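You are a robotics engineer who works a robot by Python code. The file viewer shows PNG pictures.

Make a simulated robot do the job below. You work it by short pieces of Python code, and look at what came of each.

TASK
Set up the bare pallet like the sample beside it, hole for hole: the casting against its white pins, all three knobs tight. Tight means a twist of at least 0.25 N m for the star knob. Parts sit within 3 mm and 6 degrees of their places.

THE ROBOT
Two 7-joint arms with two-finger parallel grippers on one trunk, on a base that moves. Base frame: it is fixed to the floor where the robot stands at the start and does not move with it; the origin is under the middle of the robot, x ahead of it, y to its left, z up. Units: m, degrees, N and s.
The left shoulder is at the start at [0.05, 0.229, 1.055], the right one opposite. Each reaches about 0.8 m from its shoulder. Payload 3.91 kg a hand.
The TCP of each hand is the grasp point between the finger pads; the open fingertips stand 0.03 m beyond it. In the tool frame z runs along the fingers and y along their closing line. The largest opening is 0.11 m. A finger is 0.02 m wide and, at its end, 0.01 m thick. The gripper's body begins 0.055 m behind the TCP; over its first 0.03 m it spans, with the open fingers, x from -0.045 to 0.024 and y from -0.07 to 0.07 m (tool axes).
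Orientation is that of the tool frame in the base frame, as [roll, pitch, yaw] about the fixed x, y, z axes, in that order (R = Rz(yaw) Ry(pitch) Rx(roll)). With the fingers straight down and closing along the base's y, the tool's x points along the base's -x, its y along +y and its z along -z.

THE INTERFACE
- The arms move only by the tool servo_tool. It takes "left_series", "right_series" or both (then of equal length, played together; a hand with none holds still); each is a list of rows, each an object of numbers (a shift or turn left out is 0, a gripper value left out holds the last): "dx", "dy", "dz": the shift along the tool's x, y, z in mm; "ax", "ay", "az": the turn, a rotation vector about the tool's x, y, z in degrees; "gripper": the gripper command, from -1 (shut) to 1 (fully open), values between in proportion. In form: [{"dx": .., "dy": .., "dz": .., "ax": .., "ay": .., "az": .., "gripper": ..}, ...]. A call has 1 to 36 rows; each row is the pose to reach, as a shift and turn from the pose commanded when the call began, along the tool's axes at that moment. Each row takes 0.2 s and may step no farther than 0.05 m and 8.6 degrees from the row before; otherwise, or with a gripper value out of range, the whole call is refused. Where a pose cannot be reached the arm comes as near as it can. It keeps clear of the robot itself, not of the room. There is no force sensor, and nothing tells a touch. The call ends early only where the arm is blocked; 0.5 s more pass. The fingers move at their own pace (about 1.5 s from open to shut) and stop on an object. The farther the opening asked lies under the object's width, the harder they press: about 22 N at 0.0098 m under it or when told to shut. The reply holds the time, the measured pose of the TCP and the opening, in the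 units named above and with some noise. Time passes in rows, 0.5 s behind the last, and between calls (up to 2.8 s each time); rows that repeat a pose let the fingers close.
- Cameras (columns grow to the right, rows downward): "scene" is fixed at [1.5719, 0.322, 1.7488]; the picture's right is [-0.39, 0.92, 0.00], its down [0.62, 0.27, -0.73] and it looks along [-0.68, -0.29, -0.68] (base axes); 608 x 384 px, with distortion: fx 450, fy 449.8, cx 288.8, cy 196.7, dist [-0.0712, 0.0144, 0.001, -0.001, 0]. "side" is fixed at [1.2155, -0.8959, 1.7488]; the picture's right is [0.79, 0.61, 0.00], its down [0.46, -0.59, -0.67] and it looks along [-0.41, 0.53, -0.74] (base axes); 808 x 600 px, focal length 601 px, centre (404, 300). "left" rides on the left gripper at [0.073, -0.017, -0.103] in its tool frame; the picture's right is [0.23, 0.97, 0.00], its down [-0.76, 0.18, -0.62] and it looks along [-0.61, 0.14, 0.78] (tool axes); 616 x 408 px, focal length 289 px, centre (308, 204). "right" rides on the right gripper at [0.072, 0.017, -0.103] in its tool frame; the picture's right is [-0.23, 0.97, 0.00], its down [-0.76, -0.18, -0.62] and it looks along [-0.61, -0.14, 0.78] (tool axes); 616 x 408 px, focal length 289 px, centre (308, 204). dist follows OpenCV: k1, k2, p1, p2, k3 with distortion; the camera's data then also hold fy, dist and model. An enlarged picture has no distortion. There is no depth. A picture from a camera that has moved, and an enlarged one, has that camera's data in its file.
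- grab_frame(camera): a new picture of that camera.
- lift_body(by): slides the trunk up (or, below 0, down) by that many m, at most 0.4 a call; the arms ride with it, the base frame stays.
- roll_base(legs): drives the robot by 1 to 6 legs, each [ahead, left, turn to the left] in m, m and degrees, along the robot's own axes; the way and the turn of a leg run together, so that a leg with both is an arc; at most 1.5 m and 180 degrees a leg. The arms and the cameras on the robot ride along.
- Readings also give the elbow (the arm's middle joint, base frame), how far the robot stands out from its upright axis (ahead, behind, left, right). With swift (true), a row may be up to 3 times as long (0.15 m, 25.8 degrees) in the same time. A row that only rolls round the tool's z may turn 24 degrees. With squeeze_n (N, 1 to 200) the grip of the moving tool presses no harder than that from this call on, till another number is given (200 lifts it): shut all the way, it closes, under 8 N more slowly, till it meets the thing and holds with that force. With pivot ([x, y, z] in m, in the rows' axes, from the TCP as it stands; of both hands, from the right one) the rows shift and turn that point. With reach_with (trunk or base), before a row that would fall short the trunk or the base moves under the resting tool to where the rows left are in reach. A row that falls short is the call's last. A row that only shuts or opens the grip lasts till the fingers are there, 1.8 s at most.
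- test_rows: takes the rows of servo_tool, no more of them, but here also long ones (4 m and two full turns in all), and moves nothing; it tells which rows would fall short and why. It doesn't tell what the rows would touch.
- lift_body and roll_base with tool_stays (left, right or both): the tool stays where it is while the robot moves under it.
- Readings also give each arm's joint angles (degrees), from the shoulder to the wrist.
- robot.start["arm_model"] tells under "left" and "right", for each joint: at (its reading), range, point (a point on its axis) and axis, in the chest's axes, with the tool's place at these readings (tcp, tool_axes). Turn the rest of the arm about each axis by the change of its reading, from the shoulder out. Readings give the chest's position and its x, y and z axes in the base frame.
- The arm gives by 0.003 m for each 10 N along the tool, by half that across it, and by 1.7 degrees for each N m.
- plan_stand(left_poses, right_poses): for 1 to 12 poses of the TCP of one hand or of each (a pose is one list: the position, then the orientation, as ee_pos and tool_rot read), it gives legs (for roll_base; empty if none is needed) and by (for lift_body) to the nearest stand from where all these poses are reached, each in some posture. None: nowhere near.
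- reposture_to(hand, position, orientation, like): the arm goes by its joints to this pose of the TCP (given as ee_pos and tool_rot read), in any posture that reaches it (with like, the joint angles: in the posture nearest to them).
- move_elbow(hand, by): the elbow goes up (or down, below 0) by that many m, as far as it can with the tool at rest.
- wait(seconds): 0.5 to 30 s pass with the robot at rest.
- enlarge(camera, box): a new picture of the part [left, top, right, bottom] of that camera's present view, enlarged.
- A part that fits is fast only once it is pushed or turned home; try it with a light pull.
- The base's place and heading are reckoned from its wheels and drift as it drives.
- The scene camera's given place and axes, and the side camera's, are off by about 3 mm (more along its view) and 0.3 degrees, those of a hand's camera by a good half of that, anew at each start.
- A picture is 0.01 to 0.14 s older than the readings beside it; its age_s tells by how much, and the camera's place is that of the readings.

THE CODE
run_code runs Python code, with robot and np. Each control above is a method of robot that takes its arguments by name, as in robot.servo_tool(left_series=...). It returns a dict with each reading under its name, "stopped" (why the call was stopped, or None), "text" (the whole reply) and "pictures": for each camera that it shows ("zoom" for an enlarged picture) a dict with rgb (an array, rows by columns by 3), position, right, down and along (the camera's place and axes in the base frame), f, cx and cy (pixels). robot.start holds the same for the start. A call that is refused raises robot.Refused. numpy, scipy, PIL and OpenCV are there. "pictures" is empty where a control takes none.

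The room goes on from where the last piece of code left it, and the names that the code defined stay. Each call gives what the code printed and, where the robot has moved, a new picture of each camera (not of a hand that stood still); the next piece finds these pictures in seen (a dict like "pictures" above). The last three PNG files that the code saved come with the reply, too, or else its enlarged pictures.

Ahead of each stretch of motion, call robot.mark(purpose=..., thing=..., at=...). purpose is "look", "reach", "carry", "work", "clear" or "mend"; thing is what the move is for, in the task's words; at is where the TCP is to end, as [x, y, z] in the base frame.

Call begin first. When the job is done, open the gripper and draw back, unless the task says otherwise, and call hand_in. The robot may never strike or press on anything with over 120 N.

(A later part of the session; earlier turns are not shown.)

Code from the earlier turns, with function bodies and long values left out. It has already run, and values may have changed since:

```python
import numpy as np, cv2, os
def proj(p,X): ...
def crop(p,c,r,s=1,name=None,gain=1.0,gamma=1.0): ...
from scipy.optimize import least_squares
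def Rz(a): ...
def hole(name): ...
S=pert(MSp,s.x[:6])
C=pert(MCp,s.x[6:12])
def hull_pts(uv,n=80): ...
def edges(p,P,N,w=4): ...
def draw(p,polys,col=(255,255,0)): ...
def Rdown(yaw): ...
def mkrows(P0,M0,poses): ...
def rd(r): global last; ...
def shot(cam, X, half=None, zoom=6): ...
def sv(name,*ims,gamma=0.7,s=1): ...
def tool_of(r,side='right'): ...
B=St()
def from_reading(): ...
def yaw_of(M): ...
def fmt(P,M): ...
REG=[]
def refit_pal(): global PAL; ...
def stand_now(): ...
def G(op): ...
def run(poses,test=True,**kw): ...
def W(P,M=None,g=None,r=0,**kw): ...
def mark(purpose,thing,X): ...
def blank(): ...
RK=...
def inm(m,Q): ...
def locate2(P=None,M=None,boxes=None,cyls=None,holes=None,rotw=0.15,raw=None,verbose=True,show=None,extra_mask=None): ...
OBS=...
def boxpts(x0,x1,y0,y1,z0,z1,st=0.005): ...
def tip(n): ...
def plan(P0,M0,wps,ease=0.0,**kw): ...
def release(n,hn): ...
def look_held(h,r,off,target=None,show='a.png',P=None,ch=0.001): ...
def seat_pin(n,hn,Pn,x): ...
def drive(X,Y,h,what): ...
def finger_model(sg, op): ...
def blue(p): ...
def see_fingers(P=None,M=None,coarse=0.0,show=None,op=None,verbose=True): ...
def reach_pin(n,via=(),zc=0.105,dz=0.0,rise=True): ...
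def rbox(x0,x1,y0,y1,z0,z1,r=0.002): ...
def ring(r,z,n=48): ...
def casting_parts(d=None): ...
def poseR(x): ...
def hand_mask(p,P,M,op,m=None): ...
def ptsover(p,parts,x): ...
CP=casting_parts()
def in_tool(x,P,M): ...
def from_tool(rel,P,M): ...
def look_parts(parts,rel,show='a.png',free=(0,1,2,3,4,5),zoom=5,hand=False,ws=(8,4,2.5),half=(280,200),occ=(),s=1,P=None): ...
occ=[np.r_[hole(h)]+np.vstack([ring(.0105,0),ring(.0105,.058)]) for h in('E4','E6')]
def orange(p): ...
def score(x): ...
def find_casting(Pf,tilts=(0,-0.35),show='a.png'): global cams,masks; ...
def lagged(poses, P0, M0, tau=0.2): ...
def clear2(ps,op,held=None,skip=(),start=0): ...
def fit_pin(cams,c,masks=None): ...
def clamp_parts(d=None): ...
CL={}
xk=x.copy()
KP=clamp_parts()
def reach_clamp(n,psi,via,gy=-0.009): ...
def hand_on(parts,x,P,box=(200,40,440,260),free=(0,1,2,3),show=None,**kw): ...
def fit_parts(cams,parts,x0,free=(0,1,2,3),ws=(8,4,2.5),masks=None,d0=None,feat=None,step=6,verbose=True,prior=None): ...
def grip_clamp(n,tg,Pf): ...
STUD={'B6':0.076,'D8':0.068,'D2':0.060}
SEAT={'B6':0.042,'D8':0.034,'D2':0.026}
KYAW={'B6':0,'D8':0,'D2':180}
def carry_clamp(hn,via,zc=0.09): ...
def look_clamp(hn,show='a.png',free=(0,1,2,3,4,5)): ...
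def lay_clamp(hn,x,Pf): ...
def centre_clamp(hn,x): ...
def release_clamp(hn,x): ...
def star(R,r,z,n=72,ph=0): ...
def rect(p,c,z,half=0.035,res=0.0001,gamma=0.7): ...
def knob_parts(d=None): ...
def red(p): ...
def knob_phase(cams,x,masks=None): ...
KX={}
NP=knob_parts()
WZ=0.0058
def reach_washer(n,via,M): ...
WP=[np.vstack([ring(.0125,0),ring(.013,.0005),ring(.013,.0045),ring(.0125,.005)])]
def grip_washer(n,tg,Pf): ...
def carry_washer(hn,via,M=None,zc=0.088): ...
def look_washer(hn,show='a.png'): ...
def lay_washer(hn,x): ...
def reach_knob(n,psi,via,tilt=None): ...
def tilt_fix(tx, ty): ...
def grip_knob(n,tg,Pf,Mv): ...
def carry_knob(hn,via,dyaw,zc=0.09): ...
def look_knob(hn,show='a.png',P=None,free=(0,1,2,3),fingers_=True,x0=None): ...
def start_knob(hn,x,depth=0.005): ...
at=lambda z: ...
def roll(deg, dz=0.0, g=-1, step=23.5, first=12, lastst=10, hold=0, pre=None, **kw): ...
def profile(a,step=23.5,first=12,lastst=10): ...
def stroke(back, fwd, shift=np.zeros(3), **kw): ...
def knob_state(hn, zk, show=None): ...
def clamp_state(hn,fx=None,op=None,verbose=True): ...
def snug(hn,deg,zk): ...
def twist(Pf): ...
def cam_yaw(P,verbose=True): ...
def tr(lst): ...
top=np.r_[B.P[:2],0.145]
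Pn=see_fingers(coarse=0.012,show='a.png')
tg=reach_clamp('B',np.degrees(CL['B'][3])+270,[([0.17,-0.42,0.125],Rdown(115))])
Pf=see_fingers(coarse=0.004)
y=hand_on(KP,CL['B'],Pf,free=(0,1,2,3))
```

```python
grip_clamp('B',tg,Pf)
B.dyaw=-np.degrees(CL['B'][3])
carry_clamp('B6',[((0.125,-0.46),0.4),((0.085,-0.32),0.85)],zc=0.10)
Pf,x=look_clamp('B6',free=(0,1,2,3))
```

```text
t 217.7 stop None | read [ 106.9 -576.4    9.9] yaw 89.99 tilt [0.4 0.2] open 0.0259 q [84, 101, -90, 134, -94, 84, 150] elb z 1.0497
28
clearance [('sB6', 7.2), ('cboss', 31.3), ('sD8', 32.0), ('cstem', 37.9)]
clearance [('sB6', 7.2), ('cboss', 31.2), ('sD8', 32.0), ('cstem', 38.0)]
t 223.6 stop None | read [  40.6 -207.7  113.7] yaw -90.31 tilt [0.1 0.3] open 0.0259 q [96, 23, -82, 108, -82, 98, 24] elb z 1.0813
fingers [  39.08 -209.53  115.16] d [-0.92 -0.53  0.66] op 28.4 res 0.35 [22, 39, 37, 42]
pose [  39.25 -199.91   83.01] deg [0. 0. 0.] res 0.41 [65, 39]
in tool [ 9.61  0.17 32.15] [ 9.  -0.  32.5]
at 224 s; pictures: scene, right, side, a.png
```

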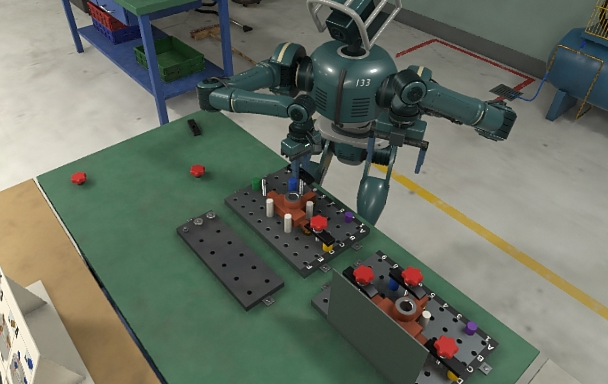

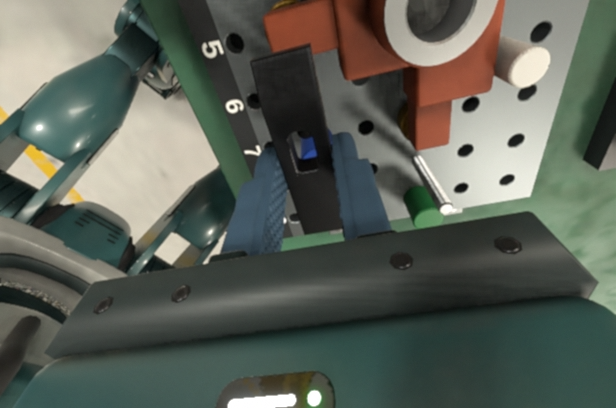

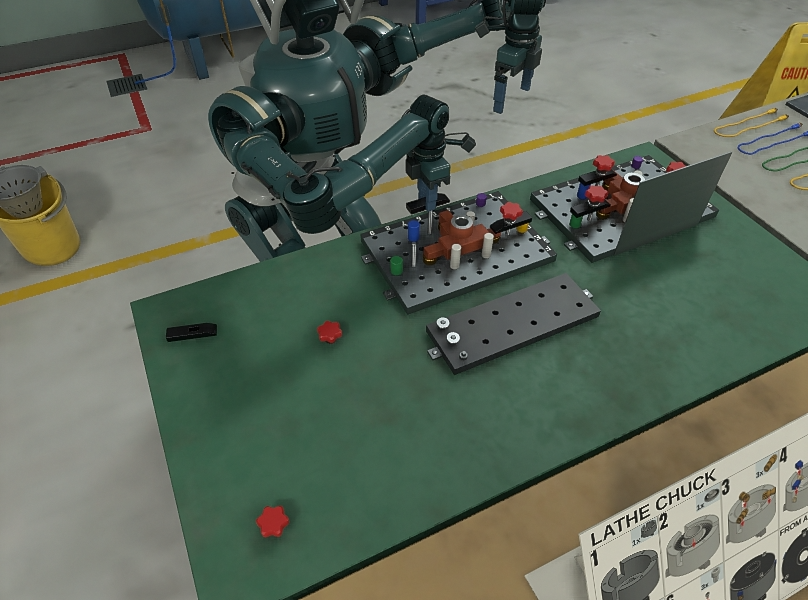

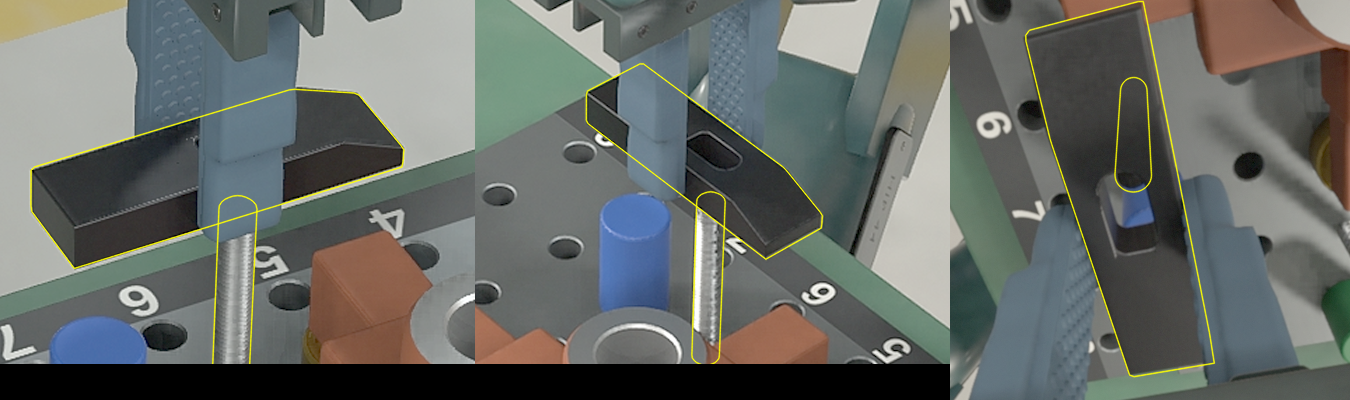

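```python
from scipy.spatial import ConvexHull
def sdist(uv,Q):
    e=ConvexHull(uv).equations;return (Q@e[:,:2].T+e[:,2]).max(1)
def fit_parts(cams,parts,x0,free=(0,1,2,3),ws=(8,4,2.5),masks=None,d0=None,feat=None,step=6,verbose=True,prior=None):
    x0=np.array(x0,float);x=x0.copy();free=list(free);PT=parts
    sc6=np.array([.001,.001,.001,.01,.01,.01])
    for w in ws:
        E=[]
        for ci,p in enumerate(cams):
            uvs=[proj(p,x[:3]+F@poseR(x).T) for F in PT];sil=np.zeros(p['rgb'].shape[:2],np.uint8)
            for uv in uvs: cv2.fillConvexPoly(sil,cv2.convexHull(np.round(uv-0.5).astype(np.int32)),1)
            for i,uv in enumerate(uvs):
                per=cv2.arcLength(cv2.convexHull(uv.astype(np.float32)),True);Q,N=hull_pts(uv,max(12,int(per/step)))
                ok=inm(sil,Q+N*2.5)&inm(sil,Q+N*(w+2))
                if masks is not None: ok&=inm(masks[ci],Q+N*3)&inm(masks[ci],Q-N*3)
                if ok.sum()<2: continue
                Q,g=edges(p if feat is None else feat(p),Q[ok],N[ok],w);k_=g>(0.003 if feat is None else 0.008)
                if k_.sum(): E.append((p,i,Q[k_]))
        def un(v):
            y=x.copy();y[free]+=(v-1)*sc6[free];return y
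        def f(v):
            y=un(v);R=poseR(y)
            return np.concatenate([sdist(proj(p,y[:3]+PT[i]@R.T),Q) for p,i,Q in E]+[(y-x0)/(np.array([.01,.01,.01,.1,.05,.05]) if prior is None else prior)])
        s=least_squares(f,np.ones(len(free)),loss='soft_l1' if w>=5 else 'cauchy',f_scale=0.6,diff_step=1e-4);x=un(s.x)
    if verbose: print('pose',np.round(x[:3]*1000,2),'deg',np.round(np.degrees(x[3:]),2),'res',np.median(np.abs(s.fun)).round(2),[sum(len(e[2]) for e in E if e[0] is p) for p in cams])
    return x
ms=[hand_mask(p,Pf,B.M,0.026) for p in B.fx]
x6=fit_parts(B.fx,KP,x,free=range(6),masks=ms,step=3);x=fit_parts(B.fx,KP,x,masks=ms,step=3)
clamp_state('D2')
CL['A']=fit_parts([crop(p,proj(p,CL['A'][:3]),(190,150)) for p in(S,C)],KP,CL['A'],free=(0,1,3),step=3)
def casting_state(show=None):
    cams=[shot(cm,[0.108,-0.16,0.04],zoom=5) for cm in('side','scene')];ms=[hand_mask(p,B.P,B.M,last['right_opening']) for p in cams]
    for p,m in zip(cams,ms):
        for o in occ: cv2.fillConvexPoly(m,cv2.convexHull(proj(p,o).astype(np.int32)),1)
        for hn in SEAT:
            if 'cl'+hn in OBS:
                y=np.r_[hole(hn)[:2],SEAT[hn],np.radians(KYAW[hn]),0,0];cv2.fillConvexPoly(m,cv2.convexHull(proj(p,y[:3]+boxpts(-.014,.014,-.055,.044,-.001,.015,1)@poseR(y).T).astype(np.int32)),1)
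                cv2.fillConvexPoly(m,cv2.convexHull(proj(p,y[:3]+np.vstack([ring(.014,.014),ring(.026,.036),ring(.026,.051)])).astype(np.int32)),1)
    y=fit_parts(cams,CP,xk,free=(0,1,2,3),masks=ms,ws=(5,3,2),step=3)
    if show: sv(show,*[draw(q,ptsover(q,CP,y)) for q in(crop(p,proj(p,[0.108,-0.16,0.04]),(300,200),1.2,gamma=0.7) for p in cams)],gamma=1)
    return y
casting_state();blank()
```

```text
pose [  39.71 -200.11   83.36] deg [ 0.47  0.2  -1.21] res 0.17 [129, 78]
pose [  39.63 -200.19   83.51] deg [0.69 0.   0.  ] res 0.16 [129, 79]
D2 clamp off [-0.24 -0.87 -0.04] yaw off -0.02
pose [  86.25 -752.62  -22.  ] deg [-15.28   0.     0.  ] res 0.26 [252, 100]
pose [ 108.71 -159.     14.03] deg [-0.01  0.09 -0.13] res 0.32 [302, 203]
at 224 s; pictures: z.png
```

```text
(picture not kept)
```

```python
B.rel=in_tool(x,Pf*0.3+0.7*(x[:3]-B.M@B.rel[0]),B.M)
x=lay_clamp('B6',x,Pf)
x=centre_clamp('B6',x)
release_clamp('B6',x)
tg=reach_clamp('A',np.degrees(CL['A'][3])-90,[([0.045,-0.23,0.135],None),([0.115,-0.48,0.125],Rdown(-97))])
Pf=see_fingers(coarse=0.004);REG.append((tool_of(last),(Pf,B.M)))
y=hand_on(KP,CL['A'],Pf,box=(200,20,440,260),free=(0,1,3),show='c.png');print(np.round((y[:3]-CL['A'][:3])*1000,2))
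```

```text
t 224.8 stop None | read [  40.8 -208.    97.9] yaw -90.81 tilt [0.3 0.3] open 0.0259 q [94, 23, -83, 108, -84, 97, 24] elb z 1.0756
lag -0.00029191040359008436
t 225.7 stop None | read [  41.9 -208.7   73.2] yaw -90.81 tilt [0.3 0.2] open 0.0259 q [92, 23, -85, 109, -87, 95, 24] elb z 1.0596
pose [  40.12 -199.83   42.76] deg [-0.38  0.    0.  ] res 0.33 [62, 36]
t 227.0 stop None | read [  41.5 -209.1  118.3] yaw -90.71 tilt [0.2 0.3] open 0.0396 q [96, 23, -81, 108, -82, 98, 24] elb z 1.08
18
clearance [('clampA', 8.9), ('sB6', 22.4), ('clB6', 35.7), ('cboss', 38.0)]
clearance [('clampA', 8.9), ('sB6', 21.3), ('clB6', 34.0), ('cboss', 34.8)]
t 230.9 stop None | read [  81.9 -759.9   10.5] yaw -105.71 tilt [0.44 0.08] open 0.0437 q [92, 129, -96, 121, -93, 87, -55] elb z 1.0366
fingers [  85.39 -760.61   13.01] d [ 1.52  0.69 -1.49] op 45.6 res 0.39 [23, 33, 52, 44]
pose [  86.28 -753.41  -22.  ] deg [-15.44   0.     0.  ] res 0.76 [175]
[ 0.03 -0.8   0.  ]
at 231 s; pictures: scene, right, side, c.png
```

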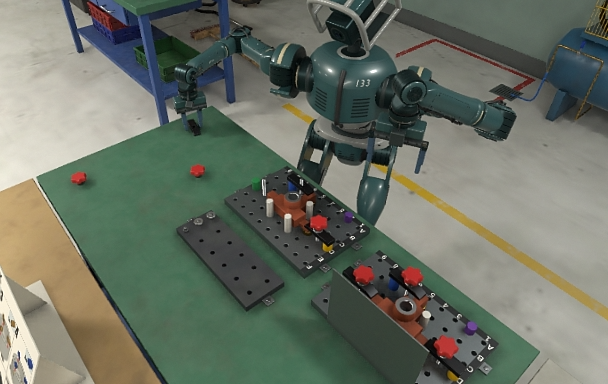

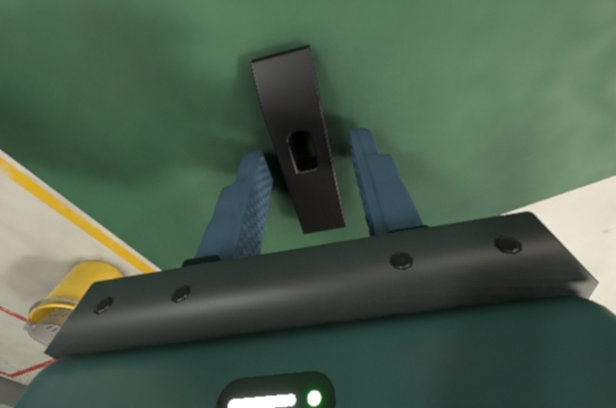

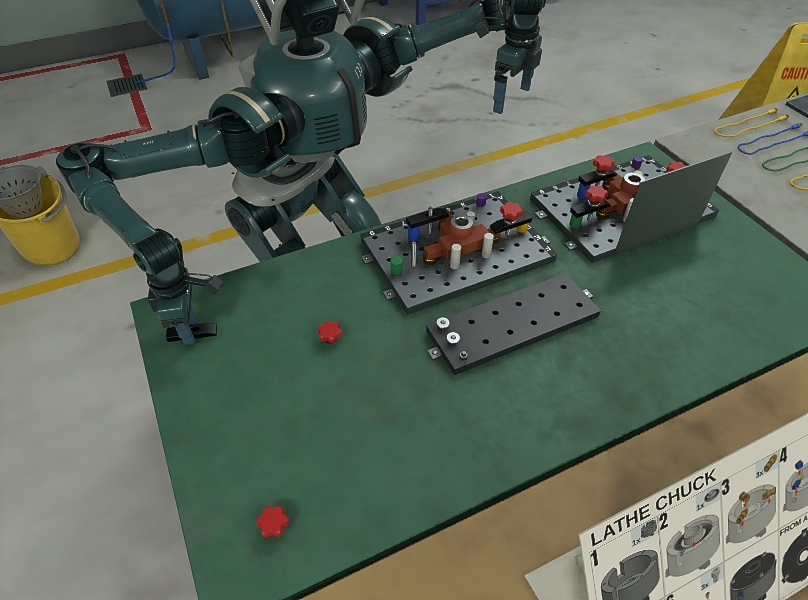

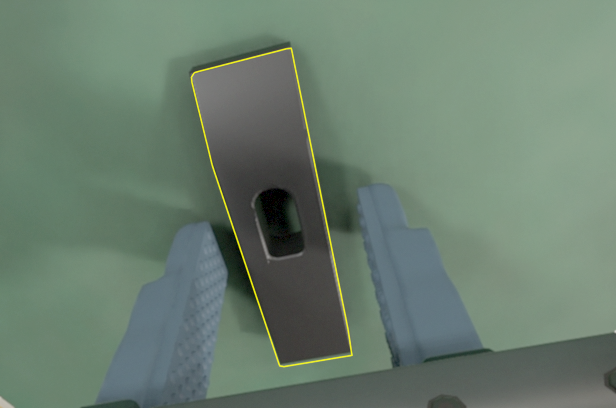

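```python
grip_clamp('A',tg,Pf-[0,0,0.0009])
carry_clamp('D8',[((0.125,-0.5),0.6)],zc=0.092)
Pf,x=look_clamp('D8',free=(0,1,2,3))
```

```text
t 231.8 stop None | read [  79.9 -760.4    7. ] yaw -105.71 tilt [0.44 0.08] open 0.0258 q [92, 130, -96, 121, -93, 87, -55] elb z 1.0369
17
clearance [('sD8', 7.2), ('cbody', 36.9), ('lugD7', 40.0), ('E6', 40.1)]
clearance [('sD8', 7.2), ('cbody', 36.9), ('lugD7', 40.1), ('E6', 40.1)]
t 235.5 stop None | read [ 117.1 -288.5  105.9] yaw -90.31 tilt [ 0.3 -0.1] open 0.0258 q [94, 40, -81, 110, -83, 100, 9] elb z 1.0684
fingers [ 116.67 -288.58  106.5 ] d [-3.33  0.42  0.  ] op 28.0 res 0.29 [19, 37, 40, 36]
pose [ 117.   -278.97   75.41] deg [0.04 0.   0.  ] res 0.18 [66, 37]
in tool [ 9.6   0.33 31.09] [ 9.  -0.  32.5]
at 236 s; pictures: scene, right, side, a.png
```

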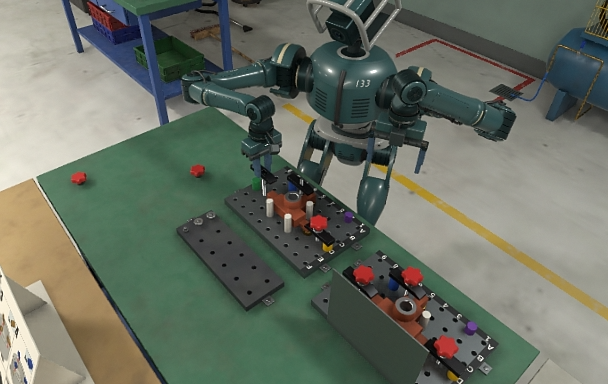

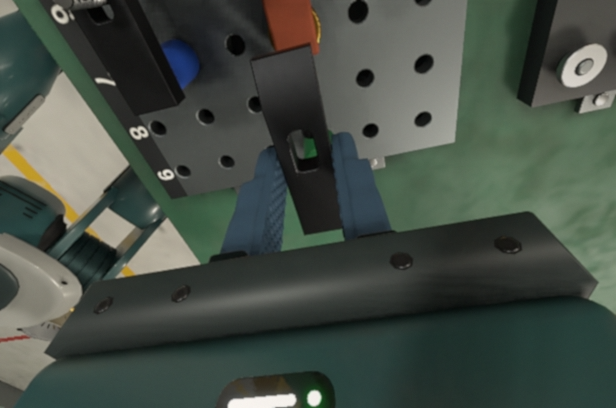

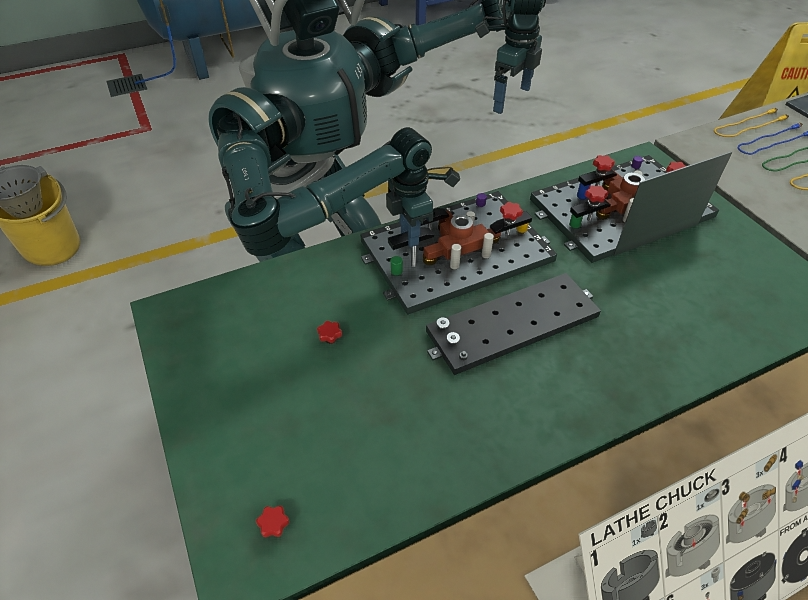

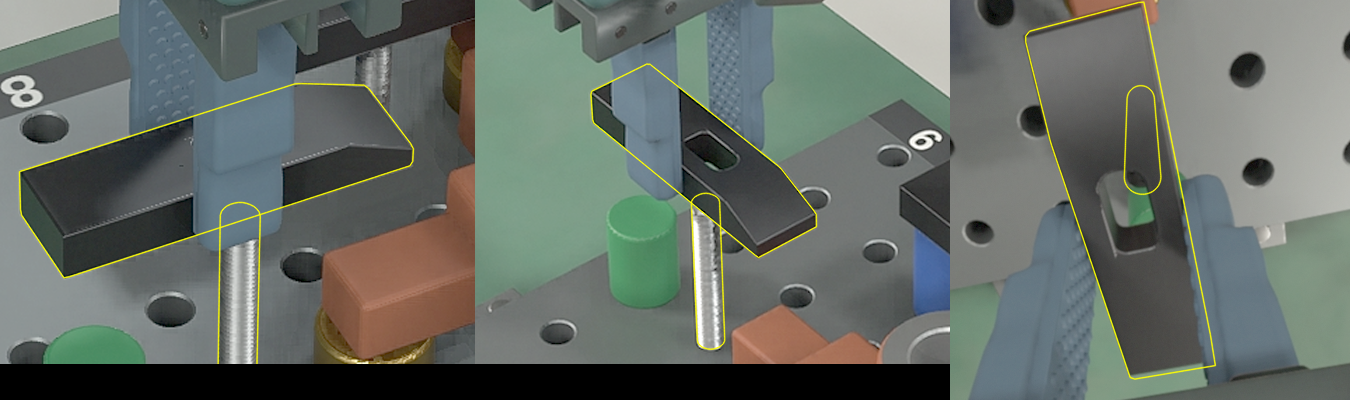

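```python
B.rel=in_tool(x,Pf,B.M)
B.P=Pf.copy()
d=np.r_[(hole('D8')-x[:3])[:2],-0.002]
run([(B.P+d*0.8,B.M,-1),(B.P+d,B.M,-1)],test=False)
x[:3]+=d
x=lay_clamp('D8',x,B.P)
x=centre_clamp('D8',x)
release_clamp('D8',x)
B.M=Rz(0.25)@B.M
tg=reach_washer('w2',[([0.14,-0.29,0.125],None)],Rdown(0))
Pf=see_fingers(coarse=0.004);REG.append((tool_of(last),(Pf,B.M)))
y=hand_on(WP,[*RK['w2'],WZ,0,0,0],Pf,box=(240,90,380,220),free=(0,1));assert np.abs(y[:2]-RK['w2']).max()<0.0015
grip_washer('w2',tg,Pf)
carry_washer('D8',[],zc=0.088)
Pf,x=look_washer('D8')
```

```text
t 236.2 stop None | read [ 120.5 -289.3  102.6] yaw -90.31 tilt [ 0.3 -0.1] open 0.0258 q [94, 41, -81, 110, -84, 100, 8] elb z 1.067
t 237.3 stop None | read [ 120.9 -289.3   91.9] yaw -90.31 tilt [ 0.3 -0.1] open 0.0258 q [93, 41, -82, 111, -85, 98, 8] elb z 1.0597
lag 0.00270896047768876
t 238.4 stop None | read [ 120.4 -289.3   65.9] yaw -90.31 tilt [0.3 0.1] open 0.0258 q [90, 42, -84, 112, -88, 96, 8] elb z 1.046
pose [ 120.83 -280.88   34.15] deg [0.24 0.   0.  ] res 0.25 [64, 35]
t 239.6 stop None | read [ 121.3 -289.7   66. ] yaw -90.21 tilt [ 0.4 -0. ] open 0.0258 q [90, 41, -84, 111, -88, 96, 8] elb z 1.0494
pose [ 120.81 -280.21   34.32] deg [0.17 0.   0.  ] res 0.24 [64, 34]
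t 241.0 stop None | read [ 121.8 -288.8  109.4] yaw -90.21 tilt [0.4 0.1] open 0.04 q [94, 41, -80, 110, -83, 100, 8] elb z 1.0687
16
clearance [('w2', 7.3), ('rack', 9.3), ('sD8', 16.3), ('w1', 25.0)]
clearance [('w2', 7.3), ('rack', 9.4), ('sD8', 16.4), ('w1', 24.0)]
t 244.7 stop None | read [ 340.4 -302.9   37.9] yaw -0.51 tilt [0.1 0.4] open 0.04 q [88, 31, -84, 57, -94, 92, -126] elb z 1.0399
fingers [ 340.65 -302.42   38.45] d [ 0.65 -0.42  1.45] op 41.9 res 0.34 [34, 31, 31, 38]
pose [ 339.59 -302.27    5.8 ] deg [0. 0. 0.] res 0.15 [121]
t 245.3 stop None | read [ 340.8 -303.    35.2] yaw -0.61 tilt [0.1 0.3] open 0.0234 q [87, 31, -84, 57, -94, 92, -126] elb z 1.039
11
clearance [('sD8', 5.2), ('clD8', 23.9), ('lugD7', 38.5), ('D9', 38.6)]
clearance [('sD8', 5.2), ('clD8', 23.9), ('lugD7', 38.6), ('D9', 38.7)]
t 247.8 stop None | read [ 121.3 -278.7  100.8] yaw -0.61 tilt [0.1 0.3] open 0.0233 q [93, 39, -81, 109, -85, 99, -82] elb z 1.0629
fingers [ 120.8  -279.47  100.89] d [ 0.8   0.53 -1.31] op 25.2 res 0.37 [36, 39, 30, 43]
pose [ 120.77 -279.23   71.81] deg [0. 0. 0.] res 0.27 [41, 15]
pose [ 122.92 -280.37   67.13] deg [ 0.   -0.29  6.89] res 0.23 [68]
pose [ 120.64 -278.49   71.55] deg [0. 0. 0.] res 0.41 [27, 10, 34]
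from fingers [ 120.8  -279.47   71.69]
at 248 s; pictures: scene, right, side, a.png
```

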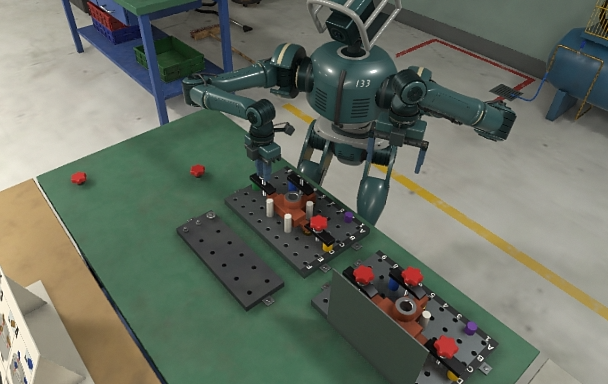

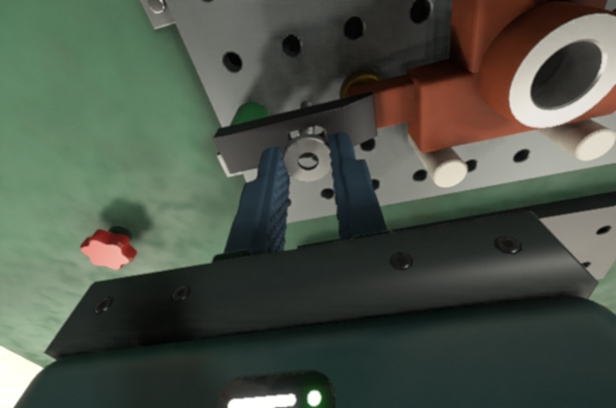

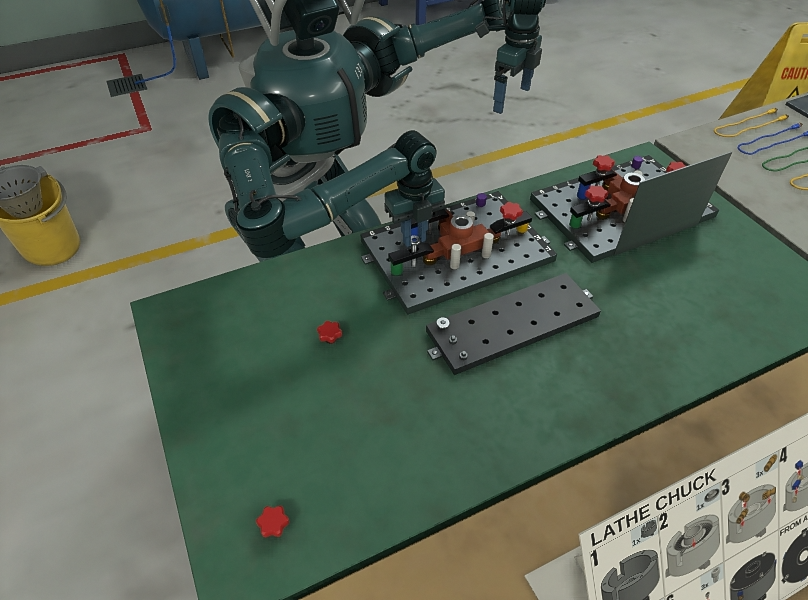

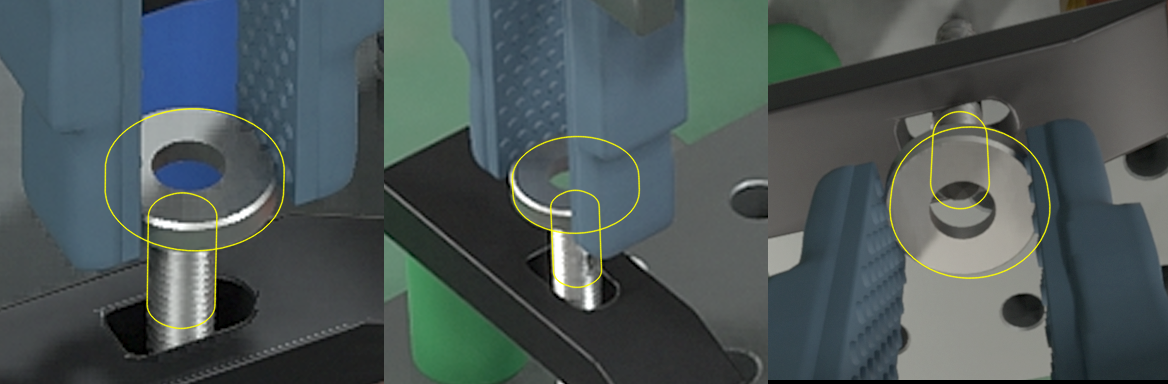

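```python
lay_washer('D8',np.array([0.1208,-0.2794,0.0717,0,0,0]))
tg=reach_washer('w1',[([0.135,-0.285,0.12],None)],Rdown(0))
Pf=see_fingers(coarse=0.004);REG.append((tool_of(last),(Pf,B.M)))
y=hand_on(WP,[*RK['w1'],WZ,0,0,0],Pf,box=(240,90,380,220),free=(0,1));assert np.abs(y[:2]-RK['w1']).max()<0.0015
grip_washer('w1',tg,Pf)
carry_washer('B6',[(0.19,-0.255)],zc=0.098)
os.rename('a.png','b.png')
Pf,x=look_washer('B6')
```

```text
t 249.1 stop None | read [ 121.3 -280.5   90.2] yaw -0.61 tilt [0.1 0.4] open 0.0233 q [92, 39, -81, 109, -86, 98, -81] elb z 1.0567
lag 0.0001000000000000445
t 249.8 stop None | read [ 120.  -279.    78.7] yaw -0.61 tilt [0.1 0.3] open 0.0233 q [90, 40, -82, 110, -87, 97, -81] elb z 1.051
t 251.2 stop None | read [ 120.2 -279.6  109.6] yaw -0.61 tilt [0.1 0.3] open 0.0383 q [93, 39, -80, 109, -84, 100, -81] elb z 1.0641
pose [ 119.57 -279.71   47.58] deg [0. 0. 0.] res 0.21 [87, 49]
9
clearance [('w1', 7.3), ('rack', 9.3), ('sD8', 18.3), ('wD8', 28.6)]
clearance [('w1', 7.2), ('rack', 9.4), ('sD8', 18.1), ('wD8', 26.8)]
t 253.1 stop None | read [ 298.3 -304.6   37.3] yaw -0.61 tilt [ 0.4 -0. ] open 0.0405 q [87, 37, -83, 72, -94, 93, -116] elb z 1.0321
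fingers [ 297.73 -303.04   39.34] d [-0.27 -1.04  2.34] op 42.5 res 0.21 [35, 33, 33, 42]
pose [ 297.72 -302.06    5.8 ] deg [0. 0. 0.] res 0.19 [119]
t 253.8 stop None | read [ 297.9 -302.5   34.4] yaw -0.61 tilt [ 0.4 -0. ] open 0.0235 q [86, 36, -84, 72, -94, 93, -116] elb z 1.0314
13
clearance [('sB6', 5.2), ('clB6', 23.4), ('cboss', 27.2), ('sD8', 33.3)]
clearance [('sB6', 5.3), ('clB6', 23.5), ('cboss', 26.8), ('sD8', 31.7)]
t 256.7 stop None | read [  40.8 -197.4  109.1] yaw -0.61 tilt [0.  0.2] open 0.0234 q [94, 21, -80, 106, -84, 99, -66] elb z 1.0701
fingers [  39.26 -198.59  108.65] d [-0.74  1.41 -1.55] op 25.4 res 0.48 [37, 47, 33, 37]
pose [  39.79 -198.46   80.04] deg [0. 0. 0.] res 0.7 [37, 16]
pose [  39.49 -198.7    79.43] deg [ 0.   -0.01 -0.19] res 0.22 [68]
pose [  39.4  -198.68   79.59] deg [0. 0. 0.] res 0.27 [24, 11, 91]
from fingers [  39.26 -198.59   79.45]
at 257 s; pictures: scene, right, side, b.png, a.png
```

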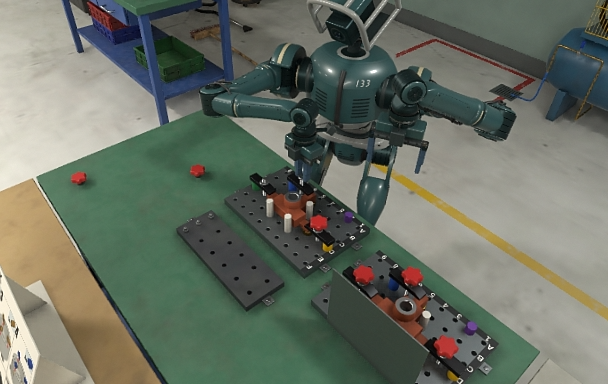

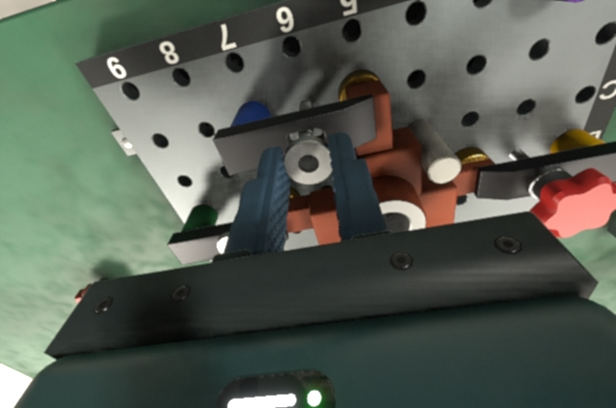

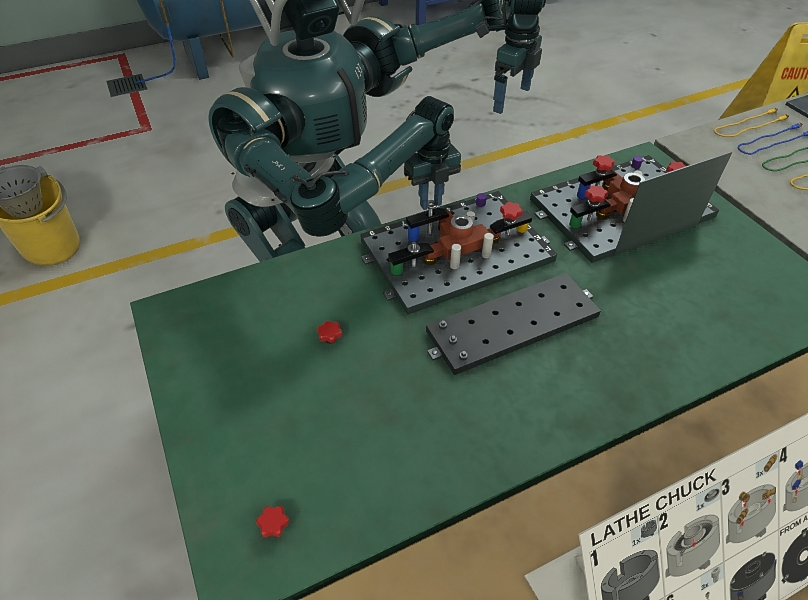

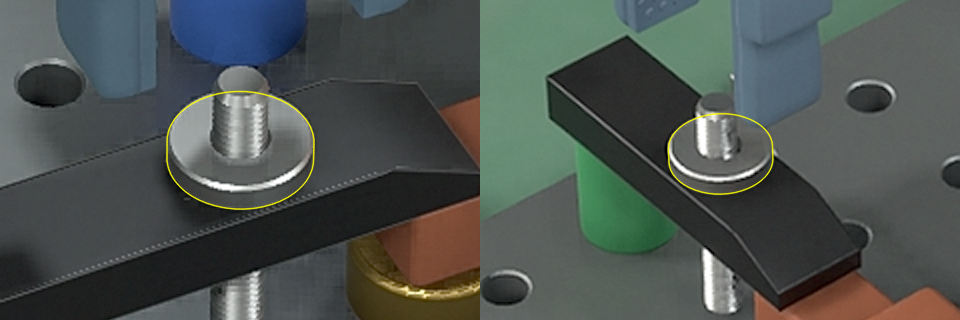

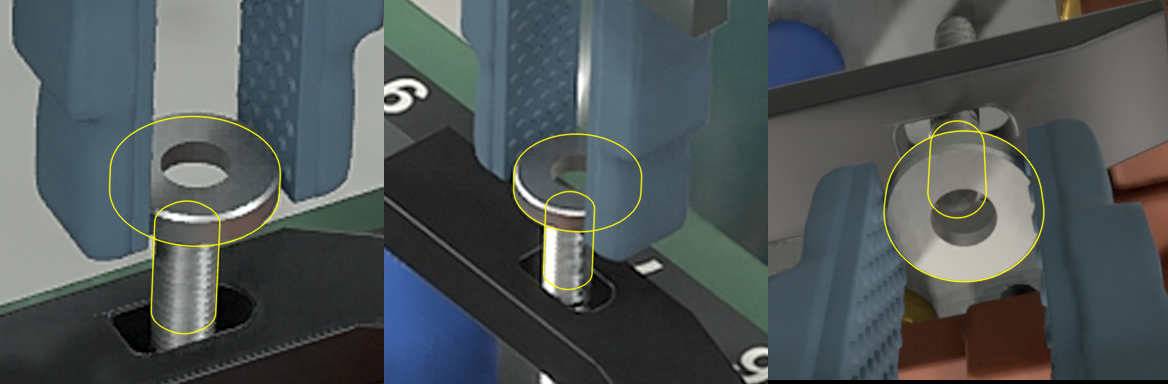

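```python
lay_washer('B6',np.array([0.0394,-0.1986,0.0795,0,0,0]));os.rename('a.png','b.png')
tg=reach_knob('k1',np.degrees(KX['k1'][3])-60,[([0.05,-0.215,0.14],None),([0.16,-0.40,0.125],None)])
Pf=see_fingers(coarse=0.004);REG.append((tool_of(last),(Pf,B.M)))
y=hand_on(NP,KX['k1'],Pf,box=(220,70,400,250),free=(0,1,3));assert np.abs(y[:2]-KX['k1'][:2]).max()<0.002
grip_knob('k1',tg,Pf,B.M)
carry_knob('B6',[((0.13,-0.36),0.5)],100,zc=0.10)
Pf,x=look_knob('B6',free=range(6))
```

```text
t 257.8 stop None | read [  41.6 -200.1   98.4] yaw -0.61 tilt [0.  0.2] open 0.0234 q [93, 21, -81, 106, -85, 98, -66] elb z 1.0643
lag -0.00020000000000003348
t 258.6 stop None | read [  41.  -198.5   85.6] yaw -0.61 tilt [0.  0.2] open 0.0234 q [92, 22, -82, 107, -86, 97, -66] elb z 1.056
t 259.9 stop None | read [  39.7 -198.9  116.2] yaw -0.61 tilt [0.  0.3] open 0.0382 q [94, 21, -80, 106, -83, 100, -66] elb z 1.0769
pose [  40.79 -200.06   55.61] deg [0. 0. 0.] res 0.26 [82, 51]
13
clearance [('k1', 6.0), ('table', 17.0), ('sB6', 25.0), ('wB6', 32.6)]
clearance [('k1', 4.2), ('table', 17.1), ('sB6', 23.1), ('wB6', 31.4)]
t 262.9 stop None | read [ 214.7 -513.4   24. ] yaw -8.01 tilt [0.41 0.04] open 0.0623 q [83, 79, -84, 111, -92, 89, -112] elb z 1.0409
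fingers [ 215.66 -513.15   25.18] d [-0.42 -1.58  0.18] op 64.0 res 0.37 [34, 35, 31, 44]
pose [ 215.52 -512.01  -22.  ] deg [52.21  0.    0.  ] res 0.76 [177]
t 264.2 stop None | read [ 215.  -510.8   23.1] yaw -8.01 tilt [0.41 0.04] open 0.0471 q [83, 78, -84, 110, -92, 89, -112] elb z 1.0413
18
clearance [('sB6', 5.1), ('wB6', 20.0), ('clB6', 24.2), ('cboss', 31.7)]
clearance [('sB6', 5.1), ('wB6', 20.1), ('clB6', 24.3), ('cboss', 31.7)]
t 268.2 stop None | read [  41.4 -197.7  124.9] yaw 91.89 tilt [0.2  0.01] open 0.0471 q [97, 21, -81, 105, -81, 99, -159] elb z 1.0858
fingers [  39.67 -198.36  125.23] d [-0.33  1.64 -0.77] op 49.6 res 0.29 [40, 32, 43, 33]
pose [  40.25 -198.33   80.52] deg [152.15   0.4    0.19] res 0.23 [73, 72]
in tool [-0.   -0.58 44.71] rel yaw -0.25
at 268 s; pictures: scene, right, side, b.png, a.png
```

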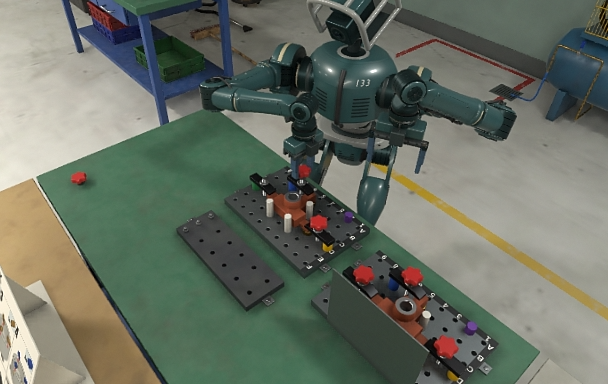

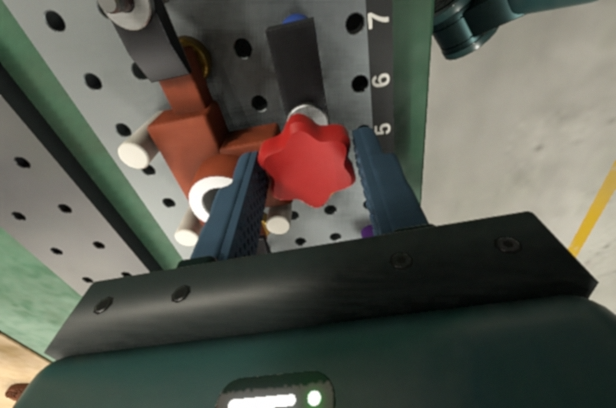

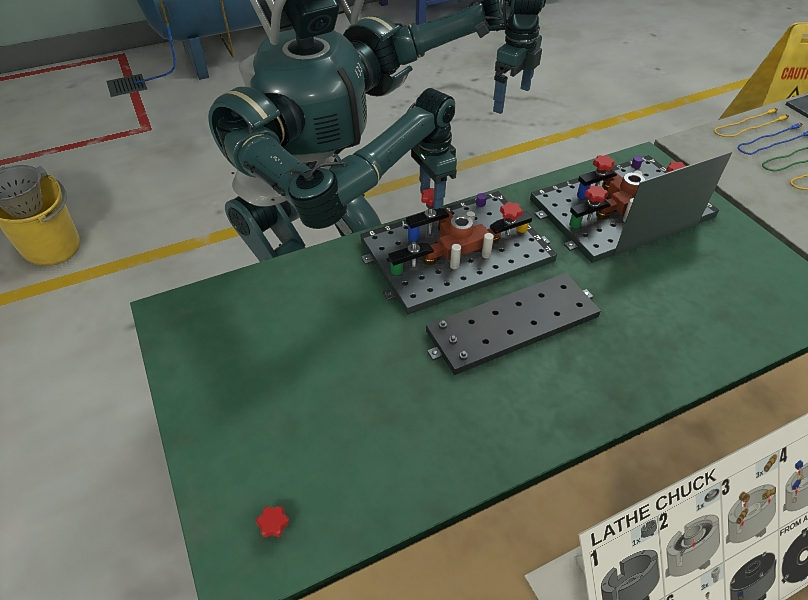

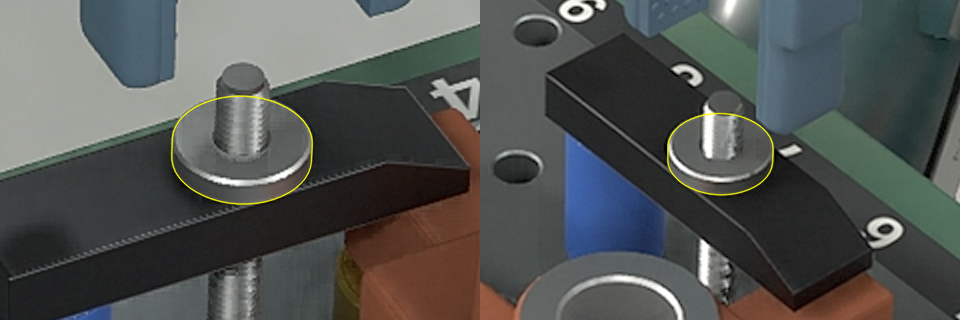

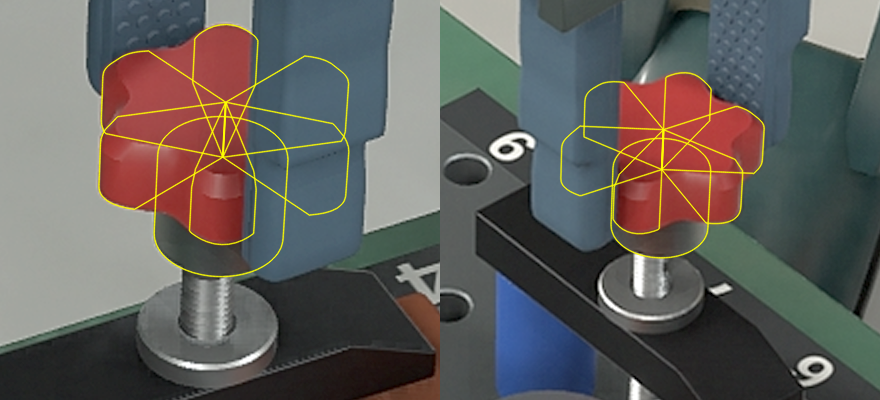

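```python
def start_knob(hn,x):
    B.P=x[:3]-B.M@B.rel[0];at=lambda z:hole(hn)+[0,0,z]-B.M@B.rel[0];z0=STUD[hn]
    run([(at(z0+z),B.M,-1) for z in(0.003,0.0005,-0.003,-0.007,-0.0098,-0.0106,-0.0106)],test=False)
    Pf,x=knob_state(hn,z0-0.0093);assert abs(x[2]-(z0-0.0093))<0.0012,'not on the thread'
    return Pf,x
def run_down(hn,x):
    z0=x[2];mark('work','star knob',B.P)
    roll(300,dz=0.0008);Pf,x=knob_state(hn,z0-0.00125);assert abs(x[2]-(z0-0.00125))<0.0006,'no advance'
    for i in range(3):
        zp=x[2];stroke(300,300,shift=np.array([0,0,x[2]+0.045-B.P[2]]))
        Pf,x=knob_state(hn,zp-0.00125,show='a.png');assert abs(x[2]-(zp-0.00125))<0.0006,'no advance'
    clamp_state(hn,B.fx);return Pf,x
Pf,x=start_knob('B6',x)
Pf,x=run_down('B6',x)
```

```text
t 269.7 stop None | read [  41.5 -199.5  111.7] yaw 91.89 tilt [0.1 0. ] open 0.0471 q [96, 21, -82, 106, -82, 98, -159] elb z 1.079
knob [  40.05 -199.93   66.69] gap 5.69 phase 31.93 slip -0.48 wrist lag -0.52 fingers-cmd [-0.5 -0.2  1.1]
t 272.9 stop None | read [  41.2 -198.6  110.4] yaw 151.69 tilt [0.05 0.09] open 0.0471 q [113, 21, -102, 106, -70, 82, 137] elb z 1.1606
knob [  40.24 -200.11   65.55] gap 4.55 phase 32.44 slip 0.03 wrist lag -0.72 fingers-cmd [0.3 0.2 0.7]
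t 280.5 stop None | read [  41.5 -199.4  110.1] yaw 151.89 tilt [0.05 0.09] open 0.0471 q [113, 21, -102, 106, -70, 82, 137] elb z 1.1616
knob [  40.25 -200.1    64.34] gap 3.34 phase 32.18 slip -0.23 wrist lag -0.52 fingers-cmd [-0.2  0.2 -0.1]
t 288.4 stop None | read [  40.7 -198.8  107.3] yaw 151.89 tilt [0.18 0.13] open 0.0471 q [112, 21, -101, 106, -71, 82, 138] elb z 1.1559
knob [  40.22 -200.06   63.05] gap 2.05 phase 31.69 slip -0.72 wrist lag -0.52 fingers-cmd [ 0.4  0.2 -0.3]
t 295.8 stop None | read [  40.2 -200.1  106.5] yaw 151.89 tilt [0.23 0.22] open 0.0471 q [112, 21, -101, 106, -71, 82, 138] elb z 1.152
knob [  40.27 -200.04   61.79] gap 0.79 phase 32.21 slip -0.2 wrist lag -0.52 fingers-cmd [-0.6  0.5 -0. ]
B6 clamp off [-0.04  0.48  0.06] yaw off -0.26
at 296 s; pictures: scene, right, side, a.png
```

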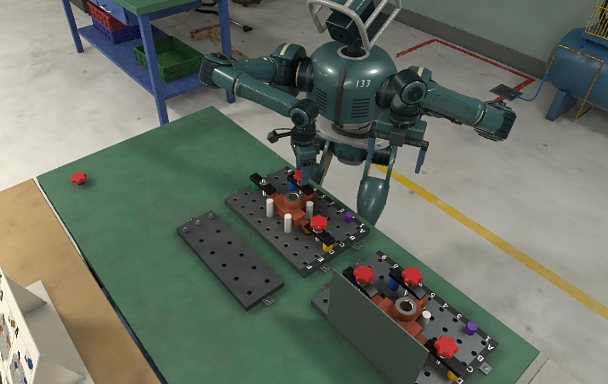

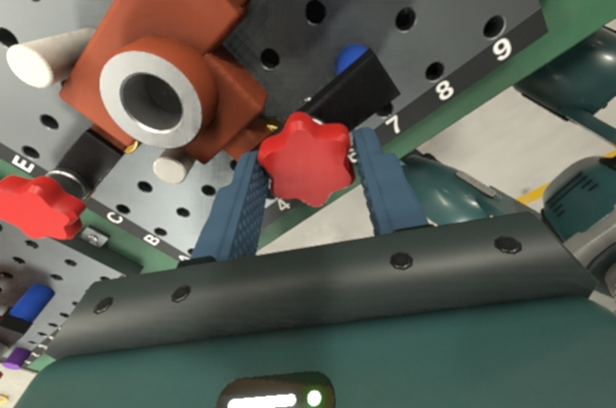

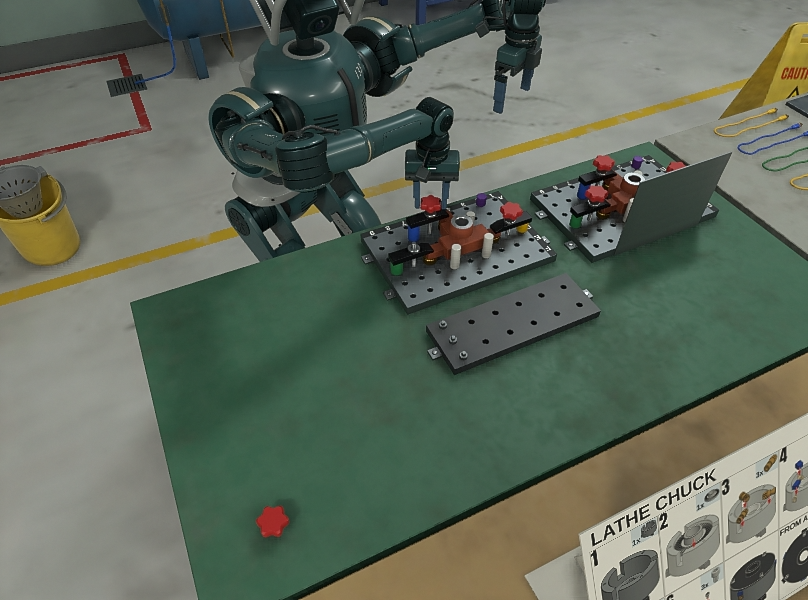

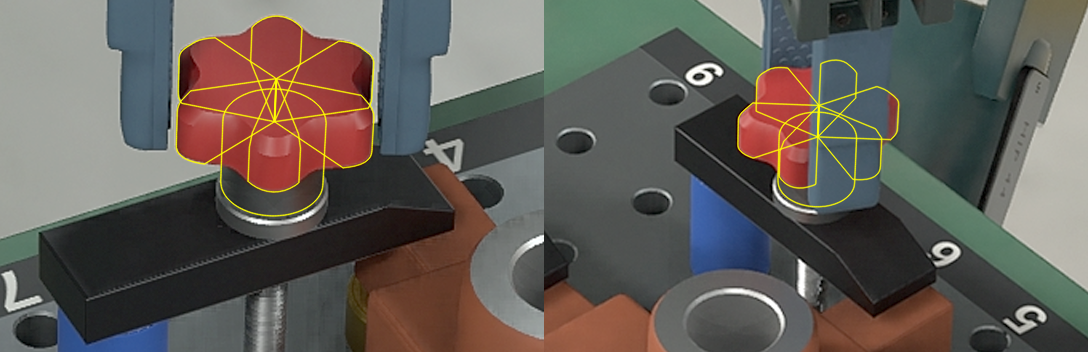

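```python
def rlag(): return (yaw_of(from_reading()[1])-yaw_of(B.M)+180)%360-180
def finish(hn,x,first=258):
    b0=rlag();c0=cam_yaw(B.P)
    stroke(300,first,shift=np.array([0,0,x[2]+0.045-B.P[2]]))
    for i in range(6):
        c=cam_yaw(B.P)-c0;r=rlag()-b0;print('   give: camera',round(c,2),'reading',round(r,2))
        if min(c,r)>0.75 and (c+r)/2>0.9: break
        if last['right_joint angles'][6]>158: raise RuntimeError('wrist at its end')
        need=np.clip((1.15-max((c+r)/2,0))/0.042,7,24);roll(float(need),step=7,first=5,lastst=2,hold=1)
    else: raise RuntimeError('not tight')
    l1=cam_yaw(B.P,False);r1=rlag();Pf,x1=knob_state(hn,SEAT[hn]+0.0185)
    mark('clear','star knob',B.P+[0,0,0.03]);g=G(0.064)
    run([(B.P,B.M,g),(B.P+[0,0,0.002],B.M,g)],test=False)
    l0=cam_yaw(B.P,False);print('spring-back',round(l1-l0,2),'by the readings',round(r1-rlag(),2),'-> N m',round((l1-l0)/1.7,2))
    Pf,x2=knob_state(hn,SEAT[hn]+0.0185,show='a.png');clamp_state(hn,B.fx)
    OBS['k'+hn]=('c',[*hole(hn)[:2],SEAT[hn]+.0495,SEAT[hn]+.019,.025]);return Pf,x2
Pf,x=finish('B6',x)
```

```text
holes 8 camera lag -0.26 +- 0.03 shift [-1.1  0.6  2.4] tilt [-0.02 -0.39]
t 303.0 stop None | read [  41.5 -199.   105.6] yaw -165.91 tilt [0.05 0.22] open 0.0471 q [108, 22, -97, 106, -74, 85, 96] elb z 1.1356
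   holes 14 camera lag 0.15 +- 0.02 shift [-0.1 -0.1  1.9] tilt [ 0.2  -0.06]
   give: camera 0.4 reading 0.2
t 304.1 stop None | read [  41.3 -198.9  105.6] yaw 174.59 tilt [0.32 0.17] open 0.0471 q [109, 21, -98, 106, -73, 84, 116] elb z 1.1438
   holes 15 camera lag 0.71 +- 0.03 shift [-0.2 -0.   1.8] tilt [ 0.08 -0.13]
   give: camera 0.96 reading 0.93
knob [  40.25 -200.08   60.44] gap -0.56 phase 55.14 slip 0.96 wrist lag 0.41 fingers-cmd [ 0.3  0.3 -0.3]
t 305.1 stop None | read [  41.6 -200.2  108.1] yaw 173.69 tilt [0.22 0.18] open 0.0643 q [110, 22, -98, 106, -73, 84, 116] elb z 1.1466
spring-back 1.09 by the readings 0.9 -> N m 0.64
knob [  40.23 -200.02   60.48] gap -0.52 phase 54.95 slip 0.77 wrist lag -0.49 fingers-cmd [ 1.2 -0.9  0.5]
B6 clamp off [-0.03  0.5   0.01] yaw off -0.34
at 305 s; pictures: scene, right, side, a.png
```

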